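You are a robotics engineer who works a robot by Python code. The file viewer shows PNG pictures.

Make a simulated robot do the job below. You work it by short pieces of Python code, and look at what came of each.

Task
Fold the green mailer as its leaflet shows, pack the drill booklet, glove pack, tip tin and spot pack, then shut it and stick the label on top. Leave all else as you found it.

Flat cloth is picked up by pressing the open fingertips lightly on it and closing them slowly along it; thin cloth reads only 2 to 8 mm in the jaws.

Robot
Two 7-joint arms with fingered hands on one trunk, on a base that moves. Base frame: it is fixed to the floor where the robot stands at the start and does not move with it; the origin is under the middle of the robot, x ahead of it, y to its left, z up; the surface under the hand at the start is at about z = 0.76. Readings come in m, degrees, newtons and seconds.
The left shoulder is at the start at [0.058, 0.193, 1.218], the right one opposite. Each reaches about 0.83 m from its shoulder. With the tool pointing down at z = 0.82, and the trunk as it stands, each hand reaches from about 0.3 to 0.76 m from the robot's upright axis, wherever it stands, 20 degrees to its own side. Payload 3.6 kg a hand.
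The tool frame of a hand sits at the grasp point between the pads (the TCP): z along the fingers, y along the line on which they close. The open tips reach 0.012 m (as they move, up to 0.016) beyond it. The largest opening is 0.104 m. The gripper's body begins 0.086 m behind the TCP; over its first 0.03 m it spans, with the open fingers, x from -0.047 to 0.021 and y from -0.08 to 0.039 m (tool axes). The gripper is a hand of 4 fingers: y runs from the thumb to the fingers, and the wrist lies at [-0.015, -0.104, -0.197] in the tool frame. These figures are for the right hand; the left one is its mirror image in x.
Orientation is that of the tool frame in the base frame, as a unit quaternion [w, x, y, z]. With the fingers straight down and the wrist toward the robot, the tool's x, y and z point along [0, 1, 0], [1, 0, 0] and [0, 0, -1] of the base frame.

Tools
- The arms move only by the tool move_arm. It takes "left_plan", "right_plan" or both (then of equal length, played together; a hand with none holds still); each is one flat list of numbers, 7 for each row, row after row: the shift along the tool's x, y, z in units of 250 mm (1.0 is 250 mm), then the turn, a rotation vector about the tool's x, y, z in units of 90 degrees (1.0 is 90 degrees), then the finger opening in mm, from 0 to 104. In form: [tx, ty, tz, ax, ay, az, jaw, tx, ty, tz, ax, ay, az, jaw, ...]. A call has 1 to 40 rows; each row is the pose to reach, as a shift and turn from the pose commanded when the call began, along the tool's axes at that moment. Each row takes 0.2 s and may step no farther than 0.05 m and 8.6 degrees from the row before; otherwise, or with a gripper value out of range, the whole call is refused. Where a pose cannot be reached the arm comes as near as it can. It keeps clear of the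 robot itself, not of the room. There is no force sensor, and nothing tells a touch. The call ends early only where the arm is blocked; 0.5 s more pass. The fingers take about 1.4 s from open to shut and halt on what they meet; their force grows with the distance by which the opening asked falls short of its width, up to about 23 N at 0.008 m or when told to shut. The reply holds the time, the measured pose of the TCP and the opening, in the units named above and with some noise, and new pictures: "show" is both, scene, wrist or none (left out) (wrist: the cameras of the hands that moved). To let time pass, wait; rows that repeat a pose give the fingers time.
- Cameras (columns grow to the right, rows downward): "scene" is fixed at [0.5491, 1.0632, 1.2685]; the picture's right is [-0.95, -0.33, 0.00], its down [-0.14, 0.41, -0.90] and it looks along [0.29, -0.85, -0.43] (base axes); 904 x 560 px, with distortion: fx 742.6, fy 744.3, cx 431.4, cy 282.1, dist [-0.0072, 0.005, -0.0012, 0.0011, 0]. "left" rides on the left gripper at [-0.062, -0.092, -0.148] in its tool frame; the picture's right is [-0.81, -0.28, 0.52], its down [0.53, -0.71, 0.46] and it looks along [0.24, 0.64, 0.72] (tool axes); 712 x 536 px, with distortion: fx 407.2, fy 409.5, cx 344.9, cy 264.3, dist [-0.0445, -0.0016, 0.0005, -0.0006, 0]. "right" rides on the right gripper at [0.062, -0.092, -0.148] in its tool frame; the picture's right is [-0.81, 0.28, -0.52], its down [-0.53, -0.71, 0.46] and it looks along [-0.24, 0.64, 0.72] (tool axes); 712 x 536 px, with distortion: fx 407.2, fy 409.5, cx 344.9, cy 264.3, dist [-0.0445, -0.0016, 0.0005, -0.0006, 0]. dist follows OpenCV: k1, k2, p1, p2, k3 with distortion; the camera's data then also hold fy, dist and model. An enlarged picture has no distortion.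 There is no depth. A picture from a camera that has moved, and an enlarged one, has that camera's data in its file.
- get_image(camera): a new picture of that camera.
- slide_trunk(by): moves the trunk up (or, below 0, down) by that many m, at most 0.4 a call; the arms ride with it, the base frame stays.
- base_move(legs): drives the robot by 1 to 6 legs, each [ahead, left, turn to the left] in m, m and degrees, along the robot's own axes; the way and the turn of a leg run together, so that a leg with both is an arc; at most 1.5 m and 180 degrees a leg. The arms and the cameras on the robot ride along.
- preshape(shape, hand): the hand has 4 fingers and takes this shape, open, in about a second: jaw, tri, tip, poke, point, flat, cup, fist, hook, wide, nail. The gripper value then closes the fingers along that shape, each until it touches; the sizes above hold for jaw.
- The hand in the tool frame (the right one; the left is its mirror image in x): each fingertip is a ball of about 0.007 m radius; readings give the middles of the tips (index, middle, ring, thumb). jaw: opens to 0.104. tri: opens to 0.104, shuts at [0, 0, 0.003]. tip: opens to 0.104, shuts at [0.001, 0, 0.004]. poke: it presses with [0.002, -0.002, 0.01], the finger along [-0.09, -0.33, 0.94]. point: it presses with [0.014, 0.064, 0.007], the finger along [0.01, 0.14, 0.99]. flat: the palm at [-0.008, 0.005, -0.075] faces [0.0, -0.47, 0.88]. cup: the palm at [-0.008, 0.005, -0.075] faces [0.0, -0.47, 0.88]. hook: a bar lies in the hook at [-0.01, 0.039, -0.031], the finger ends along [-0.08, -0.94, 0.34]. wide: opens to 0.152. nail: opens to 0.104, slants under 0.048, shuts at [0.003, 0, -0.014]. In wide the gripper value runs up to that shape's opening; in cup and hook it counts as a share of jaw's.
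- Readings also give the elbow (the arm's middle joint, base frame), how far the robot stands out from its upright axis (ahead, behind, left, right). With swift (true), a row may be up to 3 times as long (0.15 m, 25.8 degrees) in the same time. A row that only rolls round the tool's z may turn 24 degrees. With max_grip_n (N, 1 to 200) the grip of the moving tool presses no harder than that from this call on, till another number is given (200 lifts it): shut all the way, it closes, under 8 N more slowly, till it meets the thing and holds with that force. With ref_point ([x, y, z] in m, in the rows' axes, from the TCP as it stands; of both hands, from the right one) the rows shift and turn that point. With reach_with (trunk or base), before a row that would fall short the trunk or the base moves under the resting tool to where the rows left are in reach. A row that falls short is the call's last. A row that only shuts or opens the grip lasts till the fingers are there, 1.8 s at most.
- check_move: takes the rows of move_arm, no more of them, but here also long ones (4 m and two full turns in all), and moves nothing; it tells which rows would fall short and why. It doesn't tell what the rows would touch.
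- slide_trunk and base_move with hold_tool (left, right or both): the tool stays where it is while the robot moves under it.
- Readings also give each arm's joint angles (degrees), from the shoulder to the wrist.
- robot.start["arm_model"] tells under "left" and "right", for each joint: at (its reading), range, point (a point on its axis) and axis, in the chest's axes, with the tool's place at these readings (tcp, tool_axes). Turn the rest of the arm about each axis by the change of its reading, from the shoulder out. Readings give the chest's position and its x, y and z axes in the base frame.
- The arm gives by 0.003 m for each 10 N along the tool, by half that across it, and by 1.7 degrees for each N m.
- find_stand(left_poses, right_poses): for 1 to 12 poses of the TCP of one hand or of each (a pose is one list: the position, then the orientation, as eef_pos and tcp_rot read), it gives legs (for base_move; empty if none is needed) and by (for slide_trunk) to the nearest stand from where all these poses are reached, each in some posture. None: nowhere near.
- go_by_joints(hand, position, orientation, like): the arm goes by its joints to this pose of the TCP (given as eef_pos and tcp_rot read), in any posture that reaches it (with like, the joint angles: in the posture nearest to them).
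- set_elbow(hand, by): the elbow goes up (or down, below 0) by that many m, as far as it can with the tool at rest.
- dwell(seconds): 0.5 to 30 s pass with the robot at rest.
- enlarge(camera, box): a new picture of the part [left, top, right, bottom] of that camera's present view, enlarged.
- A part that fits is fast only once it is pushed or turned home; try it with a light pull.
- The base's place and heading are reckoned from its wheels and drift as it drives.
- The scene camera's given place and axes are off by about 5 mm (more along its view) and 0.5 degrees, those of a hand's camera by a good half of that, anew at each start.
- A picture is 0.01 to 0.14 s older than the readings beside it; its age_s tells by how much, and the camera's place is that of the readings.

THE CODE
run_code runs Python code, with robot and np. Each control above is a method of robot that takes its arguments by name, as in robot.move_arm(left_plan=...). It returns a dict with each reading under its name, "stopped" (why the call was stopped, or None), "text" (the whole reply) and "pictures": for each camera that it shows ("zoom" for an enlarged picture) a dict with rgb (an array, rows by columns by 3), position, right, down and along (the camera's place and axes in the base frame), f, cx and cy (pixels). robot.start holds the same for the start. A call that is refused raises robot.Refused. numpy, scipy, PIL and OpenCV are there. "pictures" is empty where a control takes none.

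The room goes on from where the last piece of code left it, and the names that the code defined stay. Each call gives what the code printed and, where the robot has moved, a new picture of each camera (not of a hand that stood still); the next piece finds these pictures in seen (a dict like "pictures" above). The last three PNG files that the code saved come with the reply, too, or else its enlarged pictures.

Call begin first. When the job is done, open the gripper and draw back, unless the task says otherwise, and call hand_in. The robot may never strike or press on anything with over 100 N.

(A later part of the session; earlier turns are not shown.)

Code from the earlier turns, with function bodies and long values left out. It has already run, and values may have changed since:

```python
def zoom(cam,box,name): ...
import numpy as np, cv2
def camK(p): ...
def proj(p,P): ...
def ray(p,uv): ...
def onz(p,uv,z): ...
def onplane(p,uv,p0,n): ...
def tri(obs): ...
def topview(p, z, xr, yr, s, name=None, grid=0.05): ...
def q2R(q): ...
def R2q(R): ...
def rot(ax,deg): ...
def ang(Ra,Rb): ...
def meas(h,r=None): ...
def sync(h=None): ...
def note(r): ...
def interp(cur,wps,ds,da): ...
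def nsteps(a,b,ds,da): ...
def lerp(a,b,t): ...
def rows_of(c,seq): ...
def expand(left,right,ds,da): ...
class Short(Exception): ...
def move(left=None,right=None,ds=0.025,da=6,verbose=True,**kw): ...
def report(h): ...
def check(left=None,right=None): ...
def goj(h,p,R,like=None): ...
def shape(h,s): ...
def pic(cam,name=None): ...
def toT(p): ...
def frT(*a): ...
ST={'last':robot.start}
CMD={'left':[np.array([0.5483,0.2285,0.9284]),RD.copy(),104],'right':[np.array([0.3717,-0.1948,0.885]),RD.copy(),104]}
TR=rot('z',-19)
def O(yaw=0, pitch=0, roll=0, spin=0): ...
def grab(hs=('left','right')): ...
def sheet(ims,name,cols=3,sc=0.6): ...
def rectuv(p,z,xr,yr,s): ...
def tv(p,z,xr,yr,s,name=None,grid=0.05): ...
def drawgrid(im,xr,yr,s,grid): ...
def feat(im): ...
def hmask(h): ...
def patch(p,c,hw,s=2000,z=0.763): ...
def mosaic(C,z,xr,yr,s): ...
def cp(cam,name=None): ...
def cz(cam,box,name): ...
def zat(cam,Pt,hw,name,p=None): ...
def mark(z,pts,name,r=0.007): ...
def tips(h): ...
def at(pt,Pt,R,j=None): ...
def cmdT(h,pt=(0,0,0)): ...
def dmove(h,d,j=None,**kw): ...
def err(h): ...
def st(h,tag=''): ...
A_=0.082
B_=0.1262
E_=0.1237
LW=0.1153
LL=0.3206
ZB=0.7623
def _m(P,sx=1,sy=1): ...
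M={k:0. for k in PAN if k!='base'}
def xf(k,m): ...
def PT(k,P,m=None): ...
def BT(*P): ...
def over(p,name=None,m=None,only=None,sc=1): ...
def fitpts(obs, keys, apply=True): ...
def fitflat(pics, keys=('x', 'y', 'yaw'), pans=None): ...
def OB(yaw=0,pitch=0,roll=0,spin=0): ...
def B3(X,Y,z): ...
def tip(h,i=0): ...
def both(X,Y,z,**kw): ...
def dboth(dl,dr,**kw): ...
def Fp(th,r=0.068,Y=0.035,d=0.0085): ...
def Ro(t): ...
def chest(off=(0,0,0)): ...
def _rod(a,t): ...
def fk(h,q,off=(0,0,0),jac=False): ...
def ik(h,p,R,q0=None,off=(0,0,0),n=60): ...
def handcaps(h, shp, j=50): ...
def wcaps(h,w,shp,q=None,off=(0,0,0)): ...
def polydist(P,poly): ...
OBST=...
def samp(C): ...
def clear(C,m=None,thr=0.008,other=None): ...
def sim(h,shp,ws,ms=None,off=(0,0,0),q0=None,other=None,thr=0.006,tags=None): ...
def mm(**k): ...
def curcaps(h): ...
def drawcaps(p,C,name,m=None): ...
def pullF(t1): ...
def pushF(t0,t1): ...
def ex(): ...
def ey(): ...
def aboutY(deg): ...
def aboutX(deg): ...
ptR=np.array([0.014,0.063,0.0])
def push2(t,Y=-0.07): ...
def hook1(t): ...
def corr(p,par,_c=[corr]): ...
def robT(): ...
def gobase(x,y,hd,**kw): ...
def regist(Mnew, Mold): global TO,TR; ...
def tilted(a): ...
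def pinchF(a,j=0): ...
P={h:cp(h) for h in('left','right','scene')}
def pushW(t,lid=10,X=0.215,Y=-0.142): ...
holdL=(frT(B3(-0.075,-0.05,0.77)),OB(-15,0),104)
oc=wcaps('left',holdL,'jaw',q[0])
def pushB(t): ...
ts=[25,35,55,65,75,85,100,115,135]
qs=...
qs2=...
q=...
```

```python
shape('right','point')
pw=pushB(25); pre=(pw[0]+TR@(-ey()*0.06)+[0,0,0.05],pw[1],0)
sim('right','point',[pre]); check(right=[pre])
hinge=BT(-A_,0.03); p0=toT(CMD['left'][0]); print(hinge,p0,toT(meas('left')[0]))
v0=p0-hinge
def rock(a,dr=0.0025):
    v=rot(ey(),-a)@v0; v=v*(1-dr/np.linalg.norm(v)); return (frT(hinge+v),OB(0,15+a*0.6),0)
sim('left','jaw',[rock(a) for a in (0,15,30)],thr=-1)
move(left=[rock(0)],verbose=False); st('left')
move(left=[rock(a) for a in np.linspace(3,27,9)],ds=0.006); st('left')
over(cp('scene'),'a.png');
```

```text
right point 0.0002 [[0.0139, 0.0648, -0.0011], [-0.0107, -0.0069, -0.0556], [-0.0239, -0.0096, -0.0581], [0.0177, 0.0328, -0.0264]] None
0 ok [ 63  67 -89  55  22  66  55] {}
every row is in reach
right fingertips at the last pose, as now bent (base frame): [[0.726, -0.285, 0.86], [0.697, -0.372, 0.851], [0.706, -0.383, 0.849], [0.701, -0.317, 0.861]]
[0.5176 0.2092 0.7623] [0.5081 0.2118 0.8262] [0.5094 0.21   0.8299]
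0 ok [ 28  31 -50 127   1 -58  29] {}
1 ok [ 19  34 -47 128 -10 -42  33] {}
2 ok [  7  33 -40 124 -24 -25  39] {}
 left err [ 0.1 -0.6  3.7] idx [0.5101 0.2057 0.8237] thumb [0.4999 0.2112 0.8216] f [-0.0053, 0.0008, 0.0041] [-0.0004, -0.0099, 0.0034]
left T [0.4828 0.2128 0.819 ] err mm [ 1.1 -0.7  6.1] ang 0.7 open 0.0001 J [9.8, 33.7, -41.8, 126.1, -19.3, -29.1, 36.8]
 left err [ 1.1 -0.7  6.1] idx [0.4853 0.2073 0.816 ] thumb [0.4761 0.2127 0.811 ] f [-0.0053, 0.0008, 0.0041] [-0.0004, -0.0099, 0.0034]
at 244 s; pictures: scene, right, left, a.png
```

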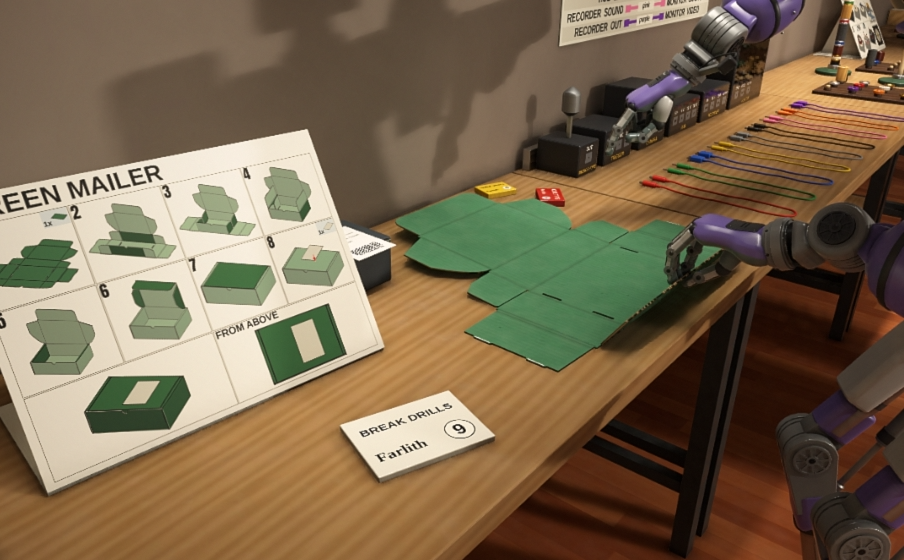

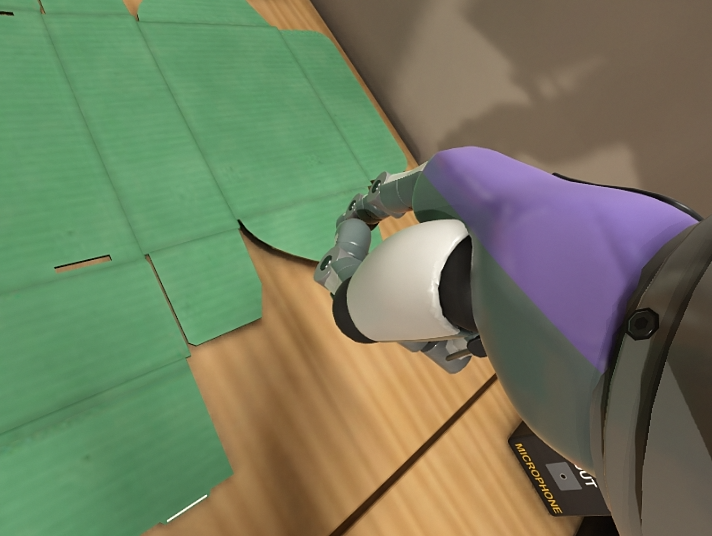

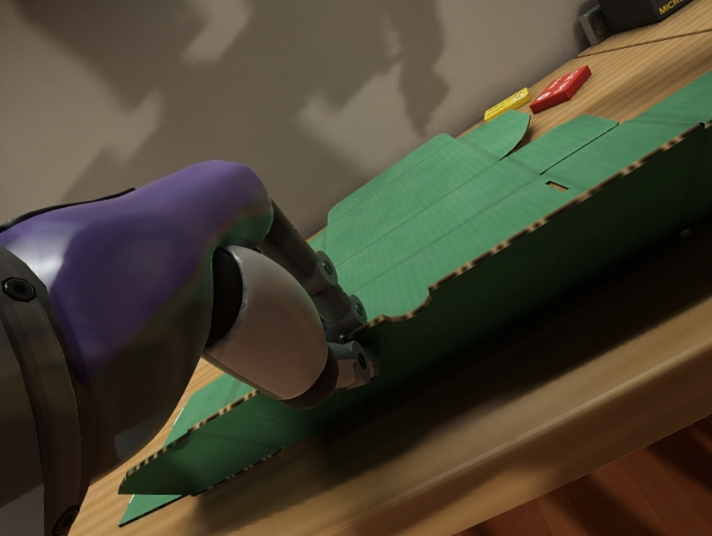

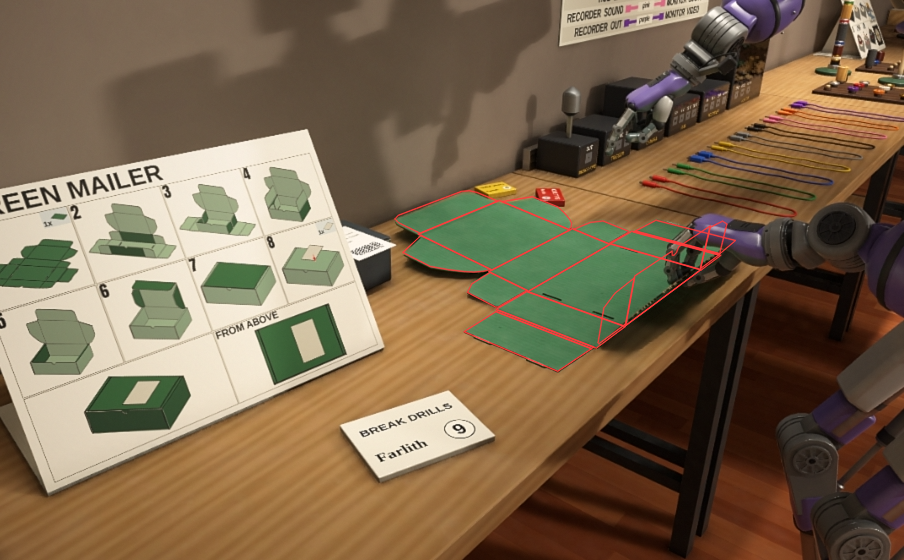

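```python
move(left=[rock(a,0) for a in np.linspace(24,-3,10)],ds=0.006); st('left')
M.update(B=0,lid=0)
def ramp(a):
    c=BT(0.394,0); v=rot('z',M['yaw'])@rot('y',a)@np.array([-0.394,0,0]); p=c+v
    return dict(pitch=a,x=p[0],y=p[1],dz=p[2]-ZB)
def rampF(a): return (frT(PT('F',(-A_-0.064,0.03),mm(**ramp(a)))+[0,0,-0.001]),OB(0,np.interp(a,[0,23],[15,-3])),0)
As=[0,8,16,23]
sim('left','jaw',[rampF(a) for a in As],[ramp(a) for a in As],thr=-1,tags=As); print(toT(rampF(23)[0]))
move(left=[rampF(a) for a in np.linspace(2,22,11)],ds=0.015); st('left')
P={h:cp(h) for h in('left','right','scene')}
over(P['scene'],'a.png',mm(**ramp(22)));over(P['right'],'b.png',mm(**ramp(22)));
```

```text
left T [0.5134 0.2096 0.8278] err mm [ 1.9 -2.   1.2] ang 0.6 open 0.0001 J [31.1, 29.9, -50.1, 127.8, 3.3, -61.5, 29.0]
 left err [ 1.9 -2.   1.2] idx [0.5147 0.2041 0.8241] thumb [0.5053 0.2105 0.8237] f [-0.0053, 0.0008, 0.0041] [0.0004, -0.0088, 0.0021]
0 ok [ 30  30 -50 127   1 -59  29] {}
8 ok [ 42  24 -49 132  12 -81  28] {}
16 ok [ 60  19 -50 130  26 -97  33] {}
23 ok [  79   17  -55  121   42 -101   42] {}
[0.5772 0.2052 1.0074]
left T [0.5743 0.2056 1.0032] err mm [1.4 0.1 3.1] ang 0.5 open 0.0001 J [70.2, 12.4, -47.1, 122.4, 34.5, -105.9, 33.8]
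 left err [1.4 0.1 3.1] idx [0.5758 0.2    0.999 ] thumb [0.5655 0.2065 1.0014] f [-0.0054, 0.002, 0.0042] [0.0004, -0.0088, 0.0021]
at 251 s; pictures: scene, left, a.png, b.png
```

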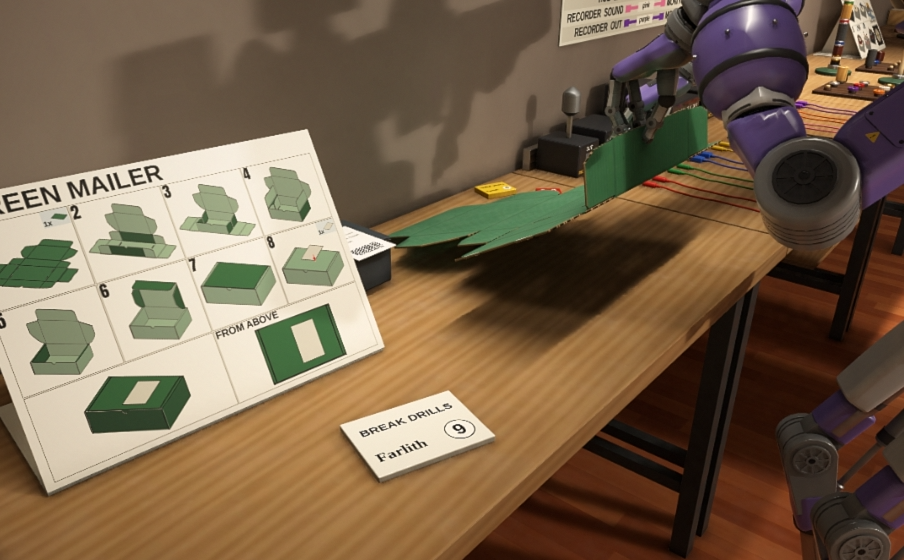

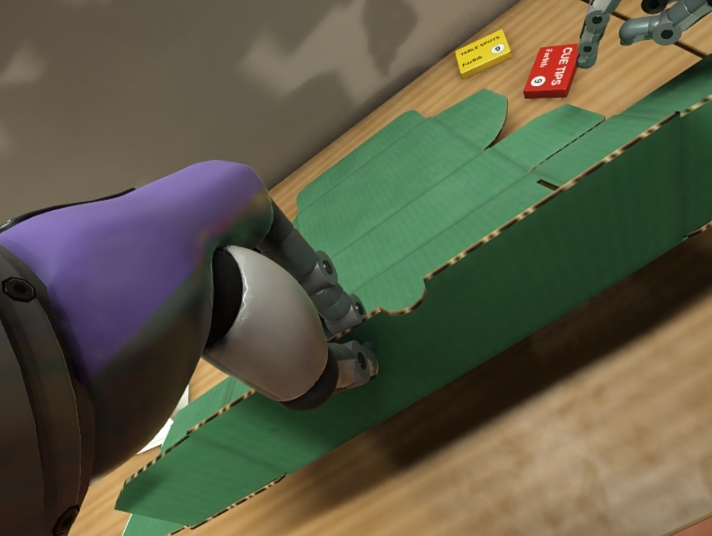

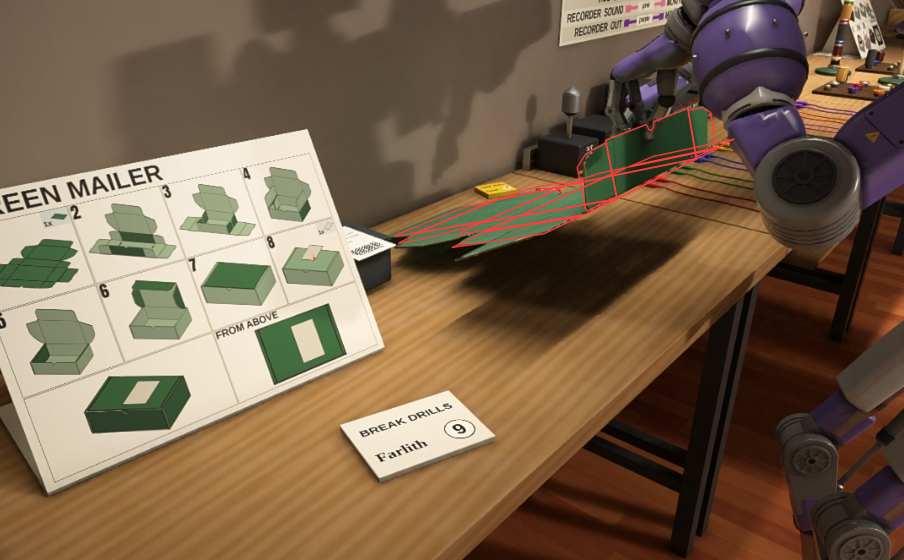

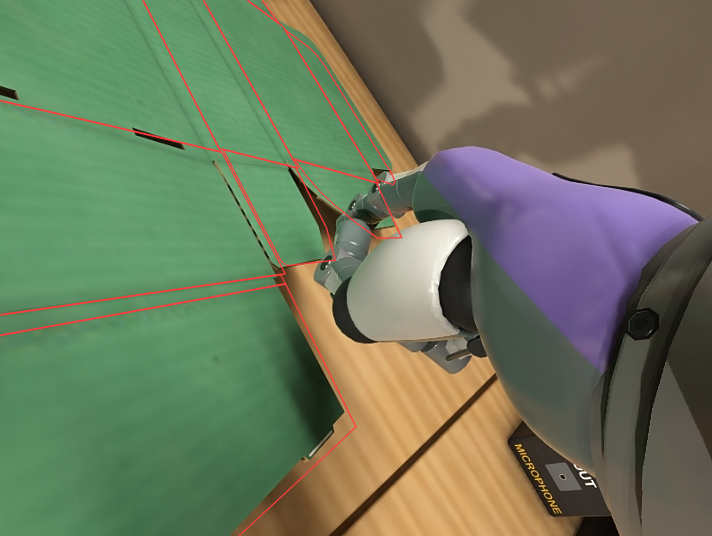

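```python
Mflat=dict(M); M.update(ramp(22)); M.update(B=10,lid=5,tuck=0)
fitpts([(P['left'],'base',(A_,-B_),(530,172)),(P['left'],'sR',(0.083,-0.2045),(605,118)),(P['left'],'wR',(0.291,-0.184),(484,89)),(P['left'],'lid',(LL,-LW),(424,118)),(P['left'],'lid',(0.16,-LW),(485,150)),(P['left'],'eBR',(0.141,-0.2),(568,104)),
 (P['left'],'F',(-0.160,0.011),(380,309)),(P['left'],'F',(-0.160,-0.011),(424,280)),(P['left'],'F',(-0.160,-E_),(673,113)),
 (P['right'],'base',(A_,-B_),(214,163)),(P['right'],'lid',(0.16,-LW),(287,166)),(P['right'],'lid',(LL,-LW),(372,171)),(P['right'],'iR',(0.076,-0.2865),(345,411)),
 (P['scene'],'iL',(0.076,0.2865),(455,260)),(P['scene'],'sL',(-0.083,0.2045),(585,208))],['x','y','yaw','dz','pitch','roll','B','lid','F','sR','sL'])
print(PT('wR',[(0.185,-0.154),(0.205,-0.169),(0.231,-0.184)]),PT('eBR',[(0.141,-0.2),(0.153,-0.175)]),PT('tuck',[(0.394,0),(LL,0)]),PT('iR',[(0.076,-0.2865)]))
print(clear(curcaps('right'),thr=0.03))
dmove('right',(0.04,-0.06,0.01))
over(P['scene'],'a.png');over(cp('left'),'b.png');
```

```text
{'x': 0.632, 'y': 0.1747, 'yaw': -0.6313, 'dz': 0.1352, 'pitch': 29.5202, 'roll': 1.0374, 'B': 11.2767, 'lid': 0.6254, 'F': 68.8845, 'sR': 0.3527, 'sL': 1.8291} res mm [ 0.9 -0.2  6.4 -2.2 -4.1  0.2  5.7 -1.3 -5.   3.  -3.6  1.7 -0.2 -1.1 -0.1 -1.1  2.6 -2.6 -0.   2.4 -2.8 -3.6  1.   0.7 -0.8 -2.3 -1.4 -1.4 -1.2
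  4.3]
[[ 0.7982  0.0185  0.8227]
 [ 0.817   0.0033  0.8164]
 [ 0.8414 -0.0121  0.8083]] [[ 0.7554 -0.0268  0.8355]
 [ 0.7673 -0.002   0.8321]] [[1.0004 0.1695 0.7619]
 [0.9305 0.1706 0.7841]] [[ 0.6929 -0.1124  0.8564]]
{}
right T [ 0.721  -0.1391  0.91  ] err mm [-0.7  0.5  0. ] ang 0.4 open 0.0002 J [81.3, 101.9, -85.2, 121.4, 58.5, -30.5, 35.0]
at 252 s; pictures: scene, right, a.png, b.png
```

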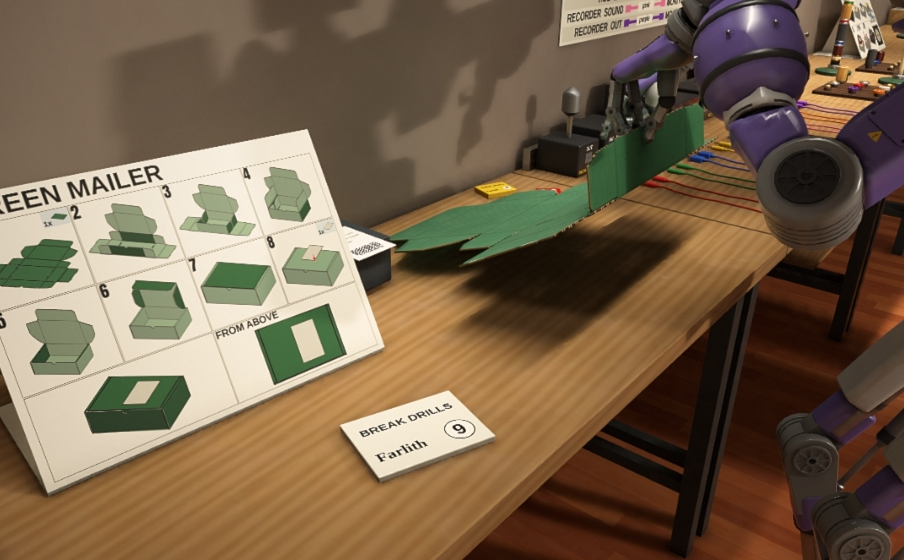

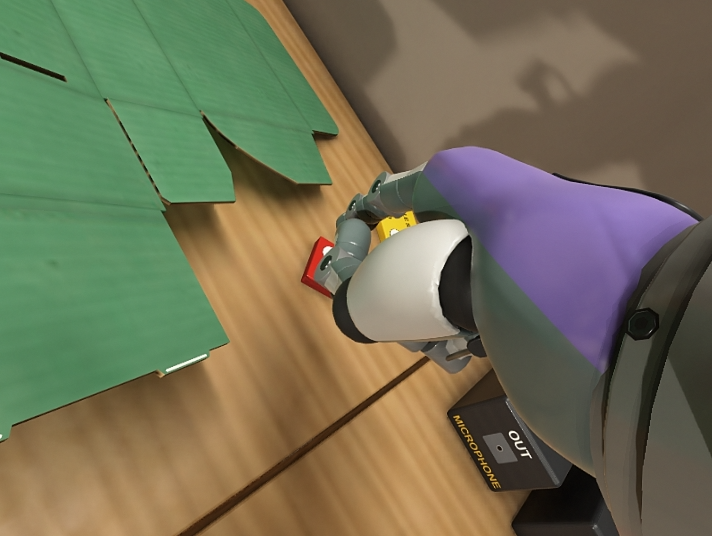

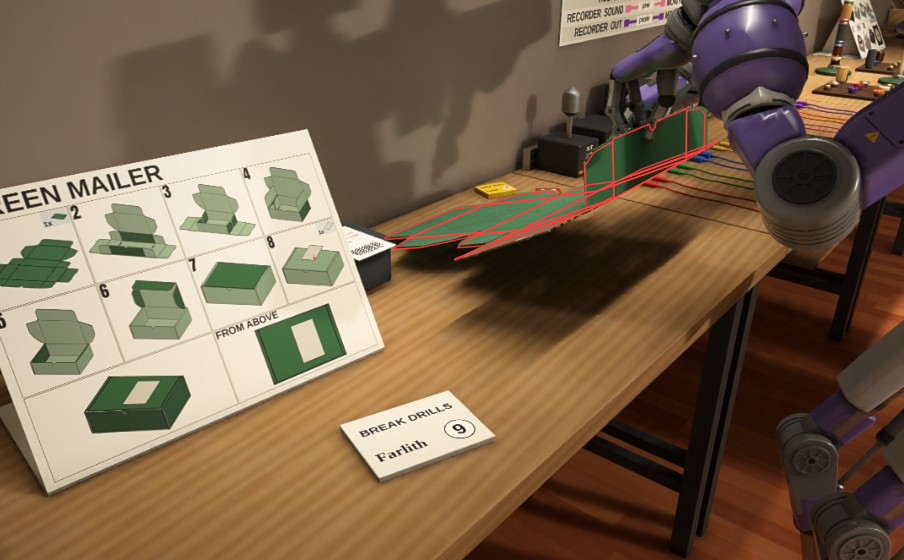

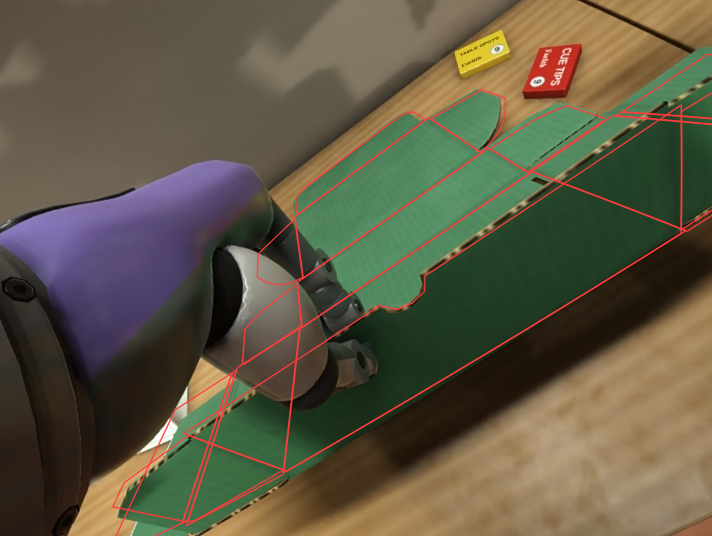

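```python
P={h:cp(h) for h in('left','right','scene')}
fitpts([(P['left'],'base',(A_,-B_),(528,172)),(P['left'],'sR',(0.083,-0.2045),(600,118)),(P['left'],'wR',(0.291,-0.184),(482,90)),(P['left'],'lid',(LL,-LW),(423,119)),(P['left'],'lid',(0.16,-LW),(482,150)),(P['left'],'eBR',(0.141,-0.2),(565,103)),
 (P['left'],'F',(-0.160,0.011),(378,307)),(P['left'],'F',(-0.160,-0.011),(422,275)),
 (P['right'],'base',(A_,-B_),(106,98)),(P['right'],'lid',(0.16,-LW),(202,113)),(P['right'],'lid',(LL,-LW),(311,131)),(P['right'],'iR',(0.076,-0.2865),(228,343)),(P['right'],'wR',(0.291,-0.184),(332,183)),(P['right'],'eBR',(0.141,-0.2),(234,201)),
 (P['scene'],'iL',(0.076,0.2865),(459,266)),(P['scene'],'sL',(-0.083,0.2045),(590,213))],['x','y','yaw','dz','pitch','roll','B','lid','F','sR','sL','wR'])
print(PT('wR',[(0.185,-0.154),(0.205,-0.169),(0.231,-0.184)]),PT('eBR',[(0.141,-0.2),(0.153,-0.175)]),PT('tuck',[(0.394,0),(LL,0)]),PT('iR',[(0.076,-0.2865)]))
print(toT(onz(P['right'],[[447,412],[500,491]],0.7612)))
OBST['tin']=((0.825,-0.135,0.76),(0.92,-0.045,0.778)); OBST['spot']=((0.945,-0.11,0.76),(1.03,-0.025,0.778)); OBST['mic']=((0.86,-0.6,0.76),(1.0,-0.225,0.83)); OBST['cab']=((0.50,-1,0.76),(0.85,-0.24,0.772))
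Ri=aboutY(8)@O(78,44)
tgt=PT('wR',(0.195,-0.133)); tgt[2]=0.797; print(tgt)
ws=[at(ptR,tgt+[-0.01,-0.11,0.09],Ri,0),at(ptR,tgt+[-0.005,-0.06,0.005],Ri,0),at(ptR,tgt,Ri,0)]
sim('right','point',ws,thr=0.015);
```

```text
{'x': 0.6322, 'y': 0.1749, 'yaw': 0.3144, 'dz': 0.1373, 'pitch': 29.9282, 'roll': 0.9816, 'B': 11.4438, 'lid': 0.7555, 'F': 66.8162, 'sR': 0.2213, 'sL': -1.6442, 'wR': -0.978} res mm [ 0.6 -2.1  8.1 -5.  -6.6  0.9  1.9 -0.7 -4.9  2.6 -4.4  1.1  0.8 -0.8  1.3 -0.3 -1.2  2.7 -3.5 -3.2  3.2  2.9 -1.7 -1.3 -0.8  2.3 -1.2  0.4  0.2
  0.2 -2.4  0.5]
[[ 0.8004  0.0215  0.8234]
 [ 0.8193  0.0065  0.8168]
 [ 0.8439 -0.0084  0.8084]] [[ 0.7586 -0.0246  0.837 ]
 [ 0.7701  0.0004  0.8335]] [[1.0001 0.1758 0.7627]
 [0.9302 0.1757 0.785 ]] [[ 0.6975 -0.1112  0.8579]]
[[ 0.8978 -0.2566  0.7612]
 [ 0.9019 -0.3457  0.7612]]
[0.8101 0.0425 0.797 ]
0 ok [  38   55  -17   42  149  -78 -104] {}
1 IK 10mm [  55   37    3   13  114  -86 -116] {'tin:curl1': 8, 'tin:curl2': -1}
2 IK 6mm [  58   31   10   13  104  -82 -115] {'wR:f0': -8, 'wR:curl1': 4, 'wR:curl2': -1, 'table:thb': 15, 'table:curl1': 14, 'table:curl2': 11, 'tin:curl1': 6, 'tin:curl2': -4, 'tin:flange': 7}
at 252 s; pictures: none, as the robot has not moved
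```

```python
dmove('left',(-0.045,0.0,0.0),ds=0.01)
M['x']-=0.045
P={h:cp(h) for h in('left','right','scene')}
over(P['left'],'a.png');over(P['right'],'b.png');over(P['scene'],'c.png')
Ri=aboutY(8)@O(78,46)
tgt=PT('wR',(0.195,-0.138)); tgt[2]=0.795; print(tgt)
ws=[at(ptR,tgt+[-0.0,-0.12,0.10],Ri,0),at(ptR,tgt+[-0.0,-0.07,0.005],Ri,0),at(ptR,tgt,Ri,0)]
sim('right','point',ws,thr=0.015);
```

```text
left T [0.5288 0.2053 1.0034] err mm [ 0.9 -0.2  3.3] ang 0.8 open 0.0004 J [73.2, 20.9, -52.5, 132.4, 40.9, -105.0, 44.2]
[0.765  0.0375 0.795 ]
0 ok [ 40  71 -55  55   9  72  58] {}
1 ok [ 49  48 -58  26   1  80  55] {'table:thb': 15, 'table:curl1': 15, 'table:curl2': 12, 'table:flange': 12, 'cab:cam': 15, 'cab:flange': 3}
2 ok [ 49  48 -58  40   1  66  54] {'wR:f0': -5, 'wR:curl1': 10, 'wR:curl2': 5, 'table:th': 14, 'table:flange': 7, 'table:curl1': 10, 'table:curl2': 7, 'table:thb': 10, 'cab:flange': 11}
at 254 s; pictures: scene, left, a.png, b.png, c.png
```

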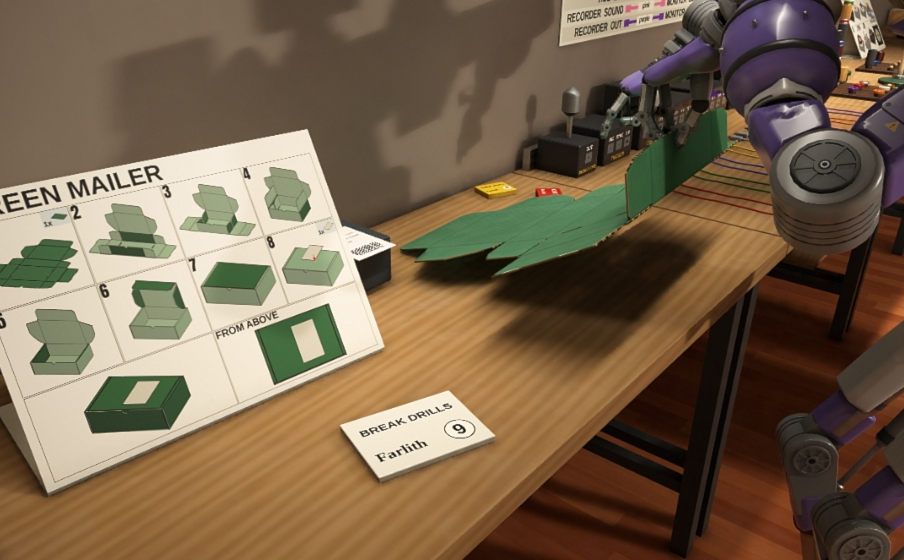

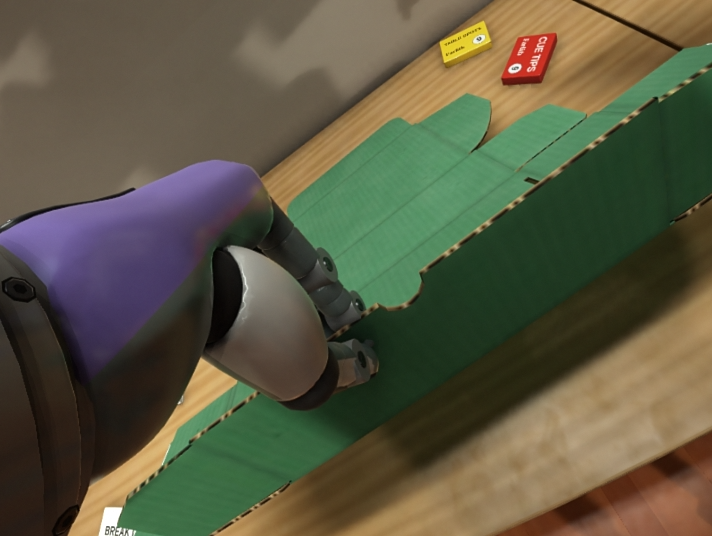

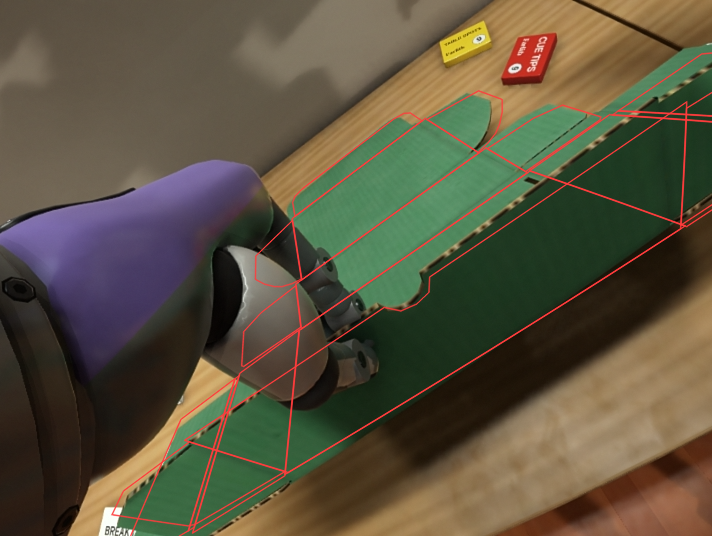

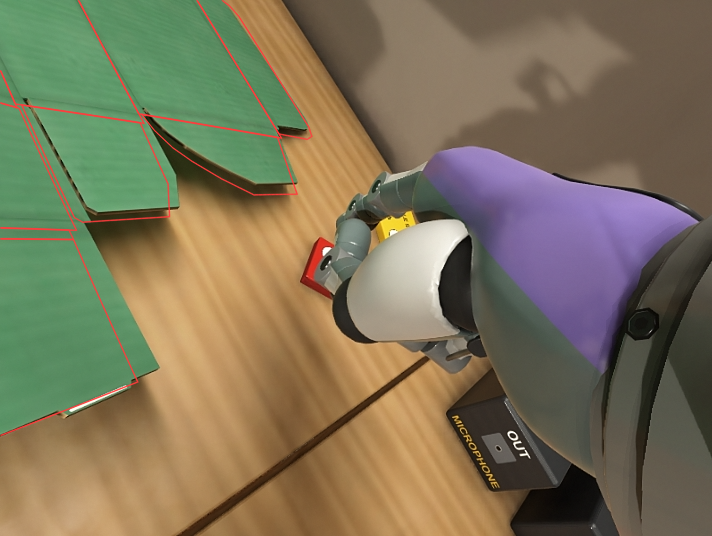

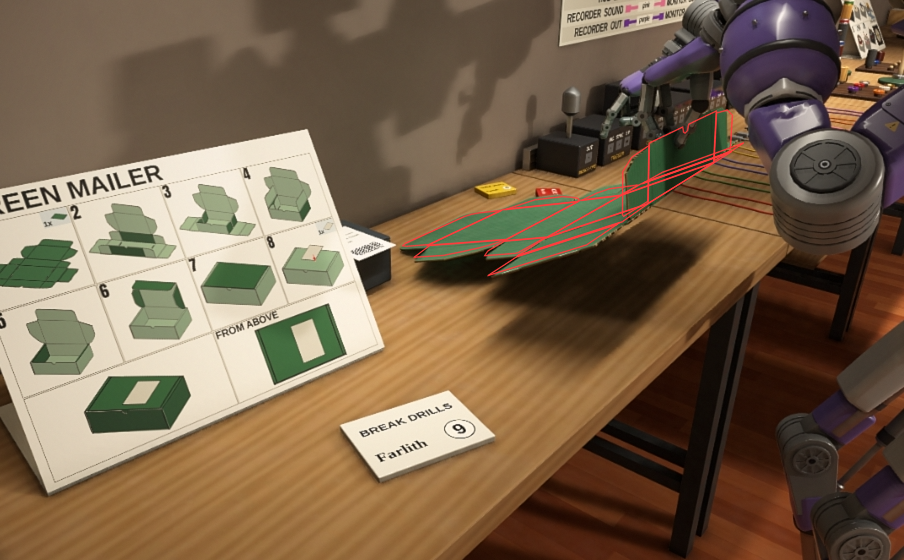

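```python
fitpts([(P['left'],'base',(A_,-B_),(519,171)),(P['left'],'sR',(0.083,-0.2045),(587,113)),(P['left'],'wR',(0.291,-0.184),(468,93)),(P['left'],'lid',(LL,-LW),(410,125)),(P['left'],'lid',(0.16,-LW),(472,153)),(P['left'],'eBR',(0.141,-0.2),(549,104)),
 (P['left'],'F',(-0.160,0.011),(378,304)),(P['left'],'F',(-0.160,-0.011),(419,272)),
 (P['right'],'base',(A_,-B_),(25,99)),(P['right'],'lid',(0.16,-LW),(143,110)),(P['right'],'lid',(LL,-LW),(277,127)),(P['right'],'iR',(0.076,-0.2865),(158,369)),(P['right'],'wR',(0.291,-0.184),(297,182)),(P['right'],'eBR',(0.141,-0.2),(178,206)),
 (P['scene'],'iL',(0.076,0.2865),(493,276)),(P['scene'],'sL',(-0.083,0.2045),(628,220))],['x','y','yaw','dz','pitch','roll','B','lid','F','sR','sL','wR'])
Mramp=dict(M)
print(PT('wR',[(0.185,-0.154),(0.205,-0.169),(0.231,-0.184)]),PT('eBR',[(0.141,-0.2),(0.153,-0.175)]),PT('lid',[(0.2,-0.105)]))
M.update(Mflat); M.update(x=0.555,y=0.175,yaw=1.5,B=0,lid=0,F=85,pitch=0,roll=0,dz=0,sL=0,sR=0,wR=0)
def Cor(s,tilt=5,yaw=0):
    # s: spin (0 = palm up, 90 = fingers on the far side); tool z to the left
    s=np.radians(s); x=np.array([np.cos(s),0,np.sin(s)]); y=np.array([np.sin(s),0,-np.cos(s)]); z=np.array([0,1.,0])
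    return TR@rot('z',M['yaw']+yaw)@rot('x',-tilt)@np.c_[x,y,z]
def Cw(t,j=40,X=0.205,Y=-0.10):
    s=np.interp(t,[20,90,135],[10,85,108]); R=Cor(s,np.interp(t,[20,60,135],[0,8,12]))
    f=np.array([0.006,j/2000+0.007,0.004])
    return at(f,PT('lid',(X,Y,-0.0085),mm(B=t,lid=6)),R,j)
holdL=(frT(B3(-0.075,-0.05,0.77)),OB(-15,0),104)
q=sim('left','jaw',[holdL],[{'B':135,'lid':6}]); oc=wcaps('left',holdL,'jaw',q[0])
ts=[20,35,55,75,90,115,135]
for q0 in (None,[38,41,-12,45,135,-68,-20],[63,55,-90,45,23,64,130]):
    qs=sim('right','jaw',[Cw(t) for t in ts],[{'B':t,'lid':6} for t in ts],tags=ts,other=oc,thr=0.012,q0=q0); print()
```

```text
{'x': 0.5887, 'y': 0.1763, 'yaw': 2.7381, 'dz': 0.1369, 'pitch': 31.1969, 'roll': -0.181, 'B': 10.5952, 'lid': 3.477, 'F': 65.803, 'sR': -1.9325, 'sL': 2.0386, 'wR': -1.4927} res mm [ 0.9 -1.9  9.1  0.2 -3.9  2.4  5.8 -2.2 -2.5  3.4 -0.4  1.1  0.8 -0.7  1.7 -1.   2.7  0.3 -1.8 -2.6  0.9 -0.8  0.3 -4.1 -0.7 -1.5  0.8 -1.6 -1.4
  0.6 -1.4  0.6]
[[0.7629 0.0306 0.8214]
 [0.7826 0.0165 0.8151]
 [0.808  0.0027 0.8072]] [[ 0.7238 -0.0174  0.8365]
 [ 0.7338  0.0081  0.8322]] [[0.7751 0.0802 0.8178]]
0 ok [ 47  25 -76 119   6 -70  39] {'base:f0': -4, 'base:f2': -4, 'base:f1': -4, 'lid:f2': 5, 'lid:palm': -3, 'lid:flange': -3, 'tuck:flange': -25, 'table:f0': -2, 'table:f2': -2, 'table:f1': -2}
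20 ok [ 53  64 -63  85 135 -28  81] {'B:f2': 2, 'lid:f0': 0, 'lid:f2': -9, 'lid:f1': -5, 'eBR:f2': 5, 'eBR:palm': 6, 'wR:f0': 3, 'wR:f2': -6, 'wR:palm': 4, 'wR:f1': -1}
35 ok [ 55  71 -70 100 124  -9  82] {'B:f2': 2, 'lid:f0': 0, 'lid:f2': -8, 'lid:f1': -5, 'eBR:f2': 5, 'eBR:palm': 10, 'wR:f0': 3, 'wR:f2': -6, 'wR:palm': 2, 'wR:f1': -2}
55 ok [ 74  76 -98 114 129  18  61] {'B:f2': 3, 'lid:f0': 0, 'lid:f2': -9, 'lid:f1': -4, 'eBR:f2': 7, 'wR:f0': 3, 'wR:f2': -6, 'wR:palm': -2, 'wR:f1': -2}
75 ok [ 65  76 -99 120 114  37  50] {'B:f2': 3, 'lid:f0': 0, 'lid:f2': -8, 'lid:f1': -4, 'eBR:f2': 8, 'wR:f0': 3, 'wR:f2': -5, 'wR:palm': -4, 'wR:f1': -1}
90 ok [ 58  73 -99 119 101  50  43] {'B:f2': 3, 'lid:f0': 0, 'lid:f2': -7, 'lid:f1': -3, 'eBR:f2': 9, 'wR:f0': 4, 'wR:f2': -4, 'wR:palm': -4, 'wR:f1': 0}
115 ok [  51   69 -101  116   90   61   33] {'B:f2': 5, 'lid:f0': 0, 'lid:f2': -7, 'lid:f1': -7, 'eBR:f2': 9, 'wR:f0': 5, 'wR:f2': -8, 'wR:palm': -2, 'wR:f1': -3}
135 ok [  45   63 -102  109   81   69   28] {'B:f2': 8, 'lid:f0': 0, 'lid:f2': -2, 'lid:f1': -8, 'eBR:f2': 11, 'wR:f0': 5, 'wR:f2': -8, 'wR:palm': 1, 'wR:f1': -5}

20 ok [ 46  61 -51  85 125 -31  87] {'B:f2': 2, 'lid:f0': 0, 'lid:f2': -9, 'lid:f1': -5, 'eBR:f2': 5, 'eBR:palm': 6, 'wR:f0': 3, 'wR:f2': -6, 'wR:palm': 4, 'wR:f1': -1}
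35 ok [ 47  69 -59 100 112 -12  91] {'B:f2': 2, 'lid:f0': 0, 'lid:f2': -8, 'lid:f1': -5, 'eBR:f2': 5, 'eBR:palm': 10, 'wR:f0': 3, 'wR:f2': -6, 'wR:palm': 2, 'wR:f1': -2}
55 ok [  78   76 -103  114  128   19   63] {'B:f2': 3, 'lid:f0': 0, 'lid:f2': -9, 'lid:f1': -4, 'eBR:f2': 7, 'wR:f0': 3, 'wR:f2': -6, 'wR:palm': -2, 'wR:f1': -2}
75 ok [  69   76 -103  120  114   38   51] {'B:f2': 3, 'lid:f0': 0, 'lid:f2': -8, 'lid:f1': -4, 'eBR:f2': 8, 'wR:f0': 3, 'wR:f2': -5, 'wR:palm': -4, 'wR:f1': -1}
90 ok [  61   73 -103  119  101   51   43] {'B:f2': 3, 'lid:f0': 0, 'lid:f2': -7, 'lid:f1': -3, 'eBR:f2': 9, 'wR:f0': 4, 'wR:f2': -4, 'wR:palm': -4, 'wR:f1': 0}
115 ok [  53   68 -104  116   91   62   33] {'B:f2': 5, 'lid:f0': 0, 'lid:f2': -7, 'lid:f1': -7, 'eBR:f2': 9, 'wR:f0': 5, 'wR:f2': -8, 'wR:palm': -2, 'wR:f1': -3}
135 ok [  47   62 -105  109   82   70   27] {'B:f2': 8, 'lid:f0': 0, 'lid:f2': -2, 'lid:f1': -8, 'eBR:f2': 11, 'wR:f0': 5, 'wR:f2': -8, 'wR:palm': 1, 'wR:f1': -5}

20 IK 28mm [ 109   56 -146   90   65   26  171] {'B:f2': 2, 'lid:f0': 0, 'lid:f2': -9, 'lid:f1': -5, 'eBR:f2': 5, 'eBR:palm': 6, 'wR:f0': 3, 'wR:f2': -6, 'wR:palm': 4, 'wR:f1': -1}
35 ok [ 100   68 -127  100   67   12  151] {'B:f2': 2, 'lid:f0': 0, 'lid:f2': -8, 'lid:f1': -5, 'eBR:f2': 5, 'eBR:palm': 10, 'wR:f0': 3, 'wR:f2': -6, 'wR:palm': 2, 'wR:f1': -2}
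55 ok [  82   75 -108  114  126   20   65] {'B:f2': 3, 'lid:f0': 0, 'lid:f2': -9, 'lid:f1': -4, 'eBR:f2': 7, 'wR:f0': 3, 'wR:f2': -6, 'wR:palm': -2, 'wR:f1': -2}
75 ok [  73   75 -107  120  114   39   52] {'B:f2': 3, 'lid:f0': 0, 'lid:f2': -8, 'lid:f1': -4, 'eBR:f2': 8, 'wR:f0': 3, 'wR:f2': -5, 'wR:palm': -4, 'wR:f1': -1}
90 ok [  64   73 -106  119  101   52   44] {'B:f2': 3, 'lid:f0': 0, 'lid:f2': -7, 'lid:f1': -3, 'eBR:f2': 9, 'wR:f0': 4, 'wR:f2': -4, 'wR:palm': -4, 'wR:f1': 0}
115 ok [  56   68 -107  116   91   63   33] {'B:f2': 5, 'lid:f0': 0, 'lid:f2': -7, 'lid:f1': -7, 'eBR:f2': 9, 'wR:f0': 5, 'wR:f2': -8, 'wR:palm': -2, 'wR:f1': -3}
135 ok [  49   62 -107  109   83   71   27] {'B:f2': 8, 'lid:f0': 0, 'lid:f2': -2, 'lid:f1': -8, 'eBR:f2': 11, 'wR:f0': 5, 'wR:f2': -8, 'wR:palm': 1, 'wR:f1': -5}
at 254 s; pictures: none, as the robot has not moved
```

```python
dmove('right',(-0.02,-0.07,0.07))
shape('right','jaw')
fR=np.array([0.006,0.027,0.004])
Rc=Cor(0,0,0)
w1=(frT(0.72,-0.18,0.97),Rc,40)
q=sim('right','jaw',[(frT(0.70,-0.2,0.98),Cor(90,40),40),w1],[Mramp]*2,thr=0.04)
check(right=[(frT(0.70,-0.2,0.98),Cor(90,40),40),(frT(0.71,-0.19,0.98),Cor(45,20),40),w1])
tgt=PT('lid',(0.208,-0.118),Mramp); tgt[2]=0.795; print(tgt)
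ws=[at(fR,tgt+[0,-0.13,0.10],Rc,40),at(fR,tgt+[0,-0.09,0.003],Rc,40),at(fR,tgt+[0,-0.04,0.0],Rc,40),at(fR,tgt,Rc,40)]
sim('right','jaw',ws,[Mramp]*4,thr=0.015,q0=q[-1]);
```

```text
right T [ 0.7007 -0.2096  0.9816] err mm [-1.  -0.   1.6] ang 0.5 open 0.0002 J [80.1, 118.8, -77.6, 123.1, 91.0, -30.0, 4.4]
right jaw 0.0921 [[0.0063, 0.0584, 0.0027], [-0.0115, 0.0496, 0.005], [-0.0269, 0.052, 0.0023], [0.0019, -0.0518, 0.004]] None
0 ok [ 122  126 -116  111  134  -30   -4] {}
1 ok [ 128  105 -126   84  146  -69   77] {}
every row is in reach
right fingertips at the last pose, as now bent (base frame): [[0.631, -0.402, 0.912], [0.615, -0.396, 0.912], [0.598, -0.395, 0.911], [0.626, -0.401, 1.028]]
[0.7833 0.0676 0.795 ]
0 ok [ 86  83 -95  79 159 -53  74] {}
1 ok [ 50  66 -56  67 145 -52  74] {}
2 ok [ 53  62 -57  69 138 -48  81] {'wR:f0': 10}
3 ok [ 56  58 -58  71 133 -45  87] {'lid:f0': 11, 'wR:f0': 10}
at 257 s; pictures: scene, right
```

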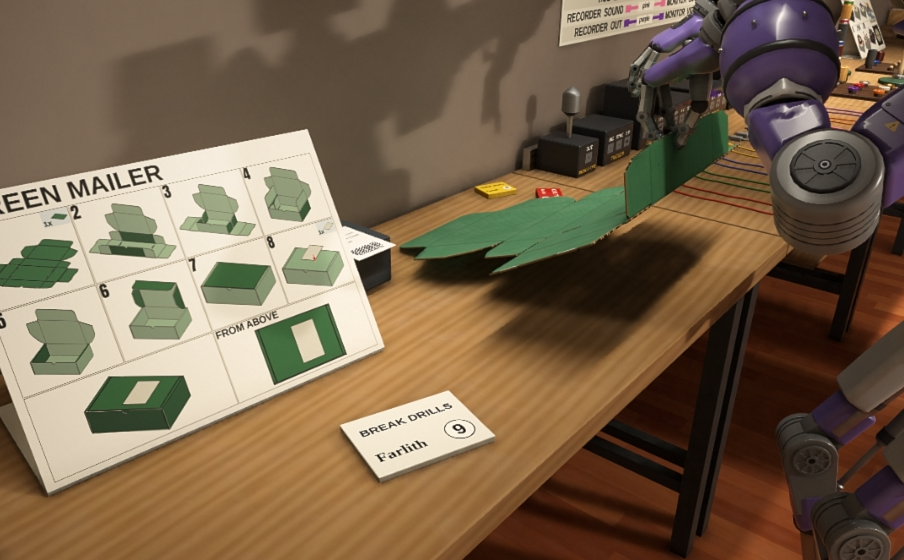

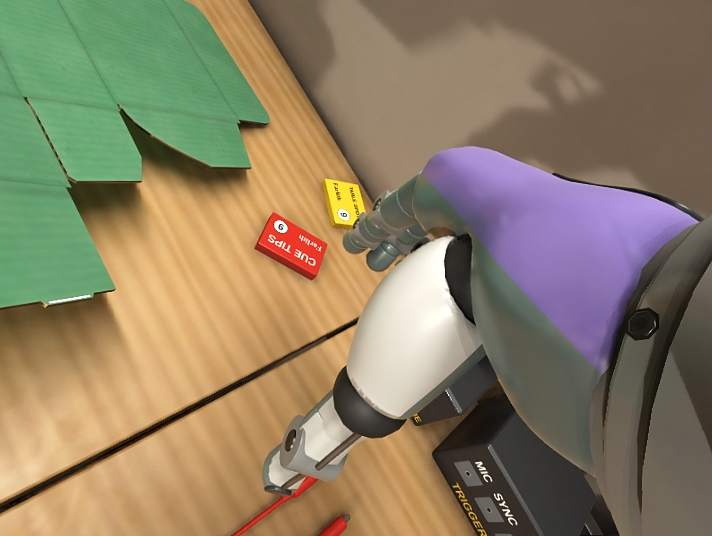

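```python
move(right=[(frT(0.70,-0.2,0.98),Cor(90,40),40),(frT(0.71,-0.19,0.98),Cor(45,20),40),w1],da=8)
sim('right','jaw',ws,[Mramp]*4,thr=0.02)
move(right=[ws[0]])
move(right=[at(fR,tgt+[0,-0.10,0.02],Rc,40)],ds=0.015)
print(ST['last']['right_fingertips'],toT(tips('right')))
over(cp('left'),'a.png',Mramp); zat('scene',(0.76,0.0,0.82),100,'b.png');
```

```text
right T [ 0.7193 -0.1797  0.9698] err mm [-0.7  0.3 -0.2] ang 0.3 open 0.0377 J [86.1, 101.2, -96.3, 84.7, 160.2, -64.3, 67.4]
0 ok [ 86  83 -95  80 159 -53  74] {}
1 ok [ 51  66 -56  67 145 -52  75] {'table:f0': 18, 'table:f2': 18, 'table:f1': 18}
2 ok [ 53  62 -57  70 138 -48  81] {'wR:f0': 10, 'wR:f1': 15, 'table:f0': 15, 'table:f2': 15, 'table:f1': 15}
3 ok [ 56  58 -58  71 133 -45  87] {'lid:f0': 11, 'lid:f1': 16, 'eBR:palm': 18, 'wR:f0': 10, 'wR:palm': 20, 'wR:f1': 16, 'table:f0': 15, 'table:f2': 15, 'table:f1': 15}
right T [ 0.7781 -0.0662  0.9213] err mm [ 0.6  0.4 -0.7] ang 0.3 open 0.0377 J [84.5, 82.8, -93.4, 79.3, 158.0, -52.8, 74.4]
right T [ 0.7769 -0.0373  0.8418] err mm [-0.6 -0.8 -0.2] ang 0.3 open 0.0377 J [66.6, 71.3, -80.7, 69.4, 158.9, -49.5, 68.0]
[[0.0065, 0.0267, 0.0039], [-0.0115, 0.0277, 0.0045], [-0.0267, 0.0272, -0.0005], [0.0005, -0.0281, 0.004]] [[ 0.7832 -0.0334  0.8151]
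 [ 0.7652 -0.0333  0.8141]
 [ 0.7502 -0.0387  0.8147]
 [ 0.7773 -0.0332  0.8699]]
at 267 s; pictures: scene, right, a.png, b.png
```

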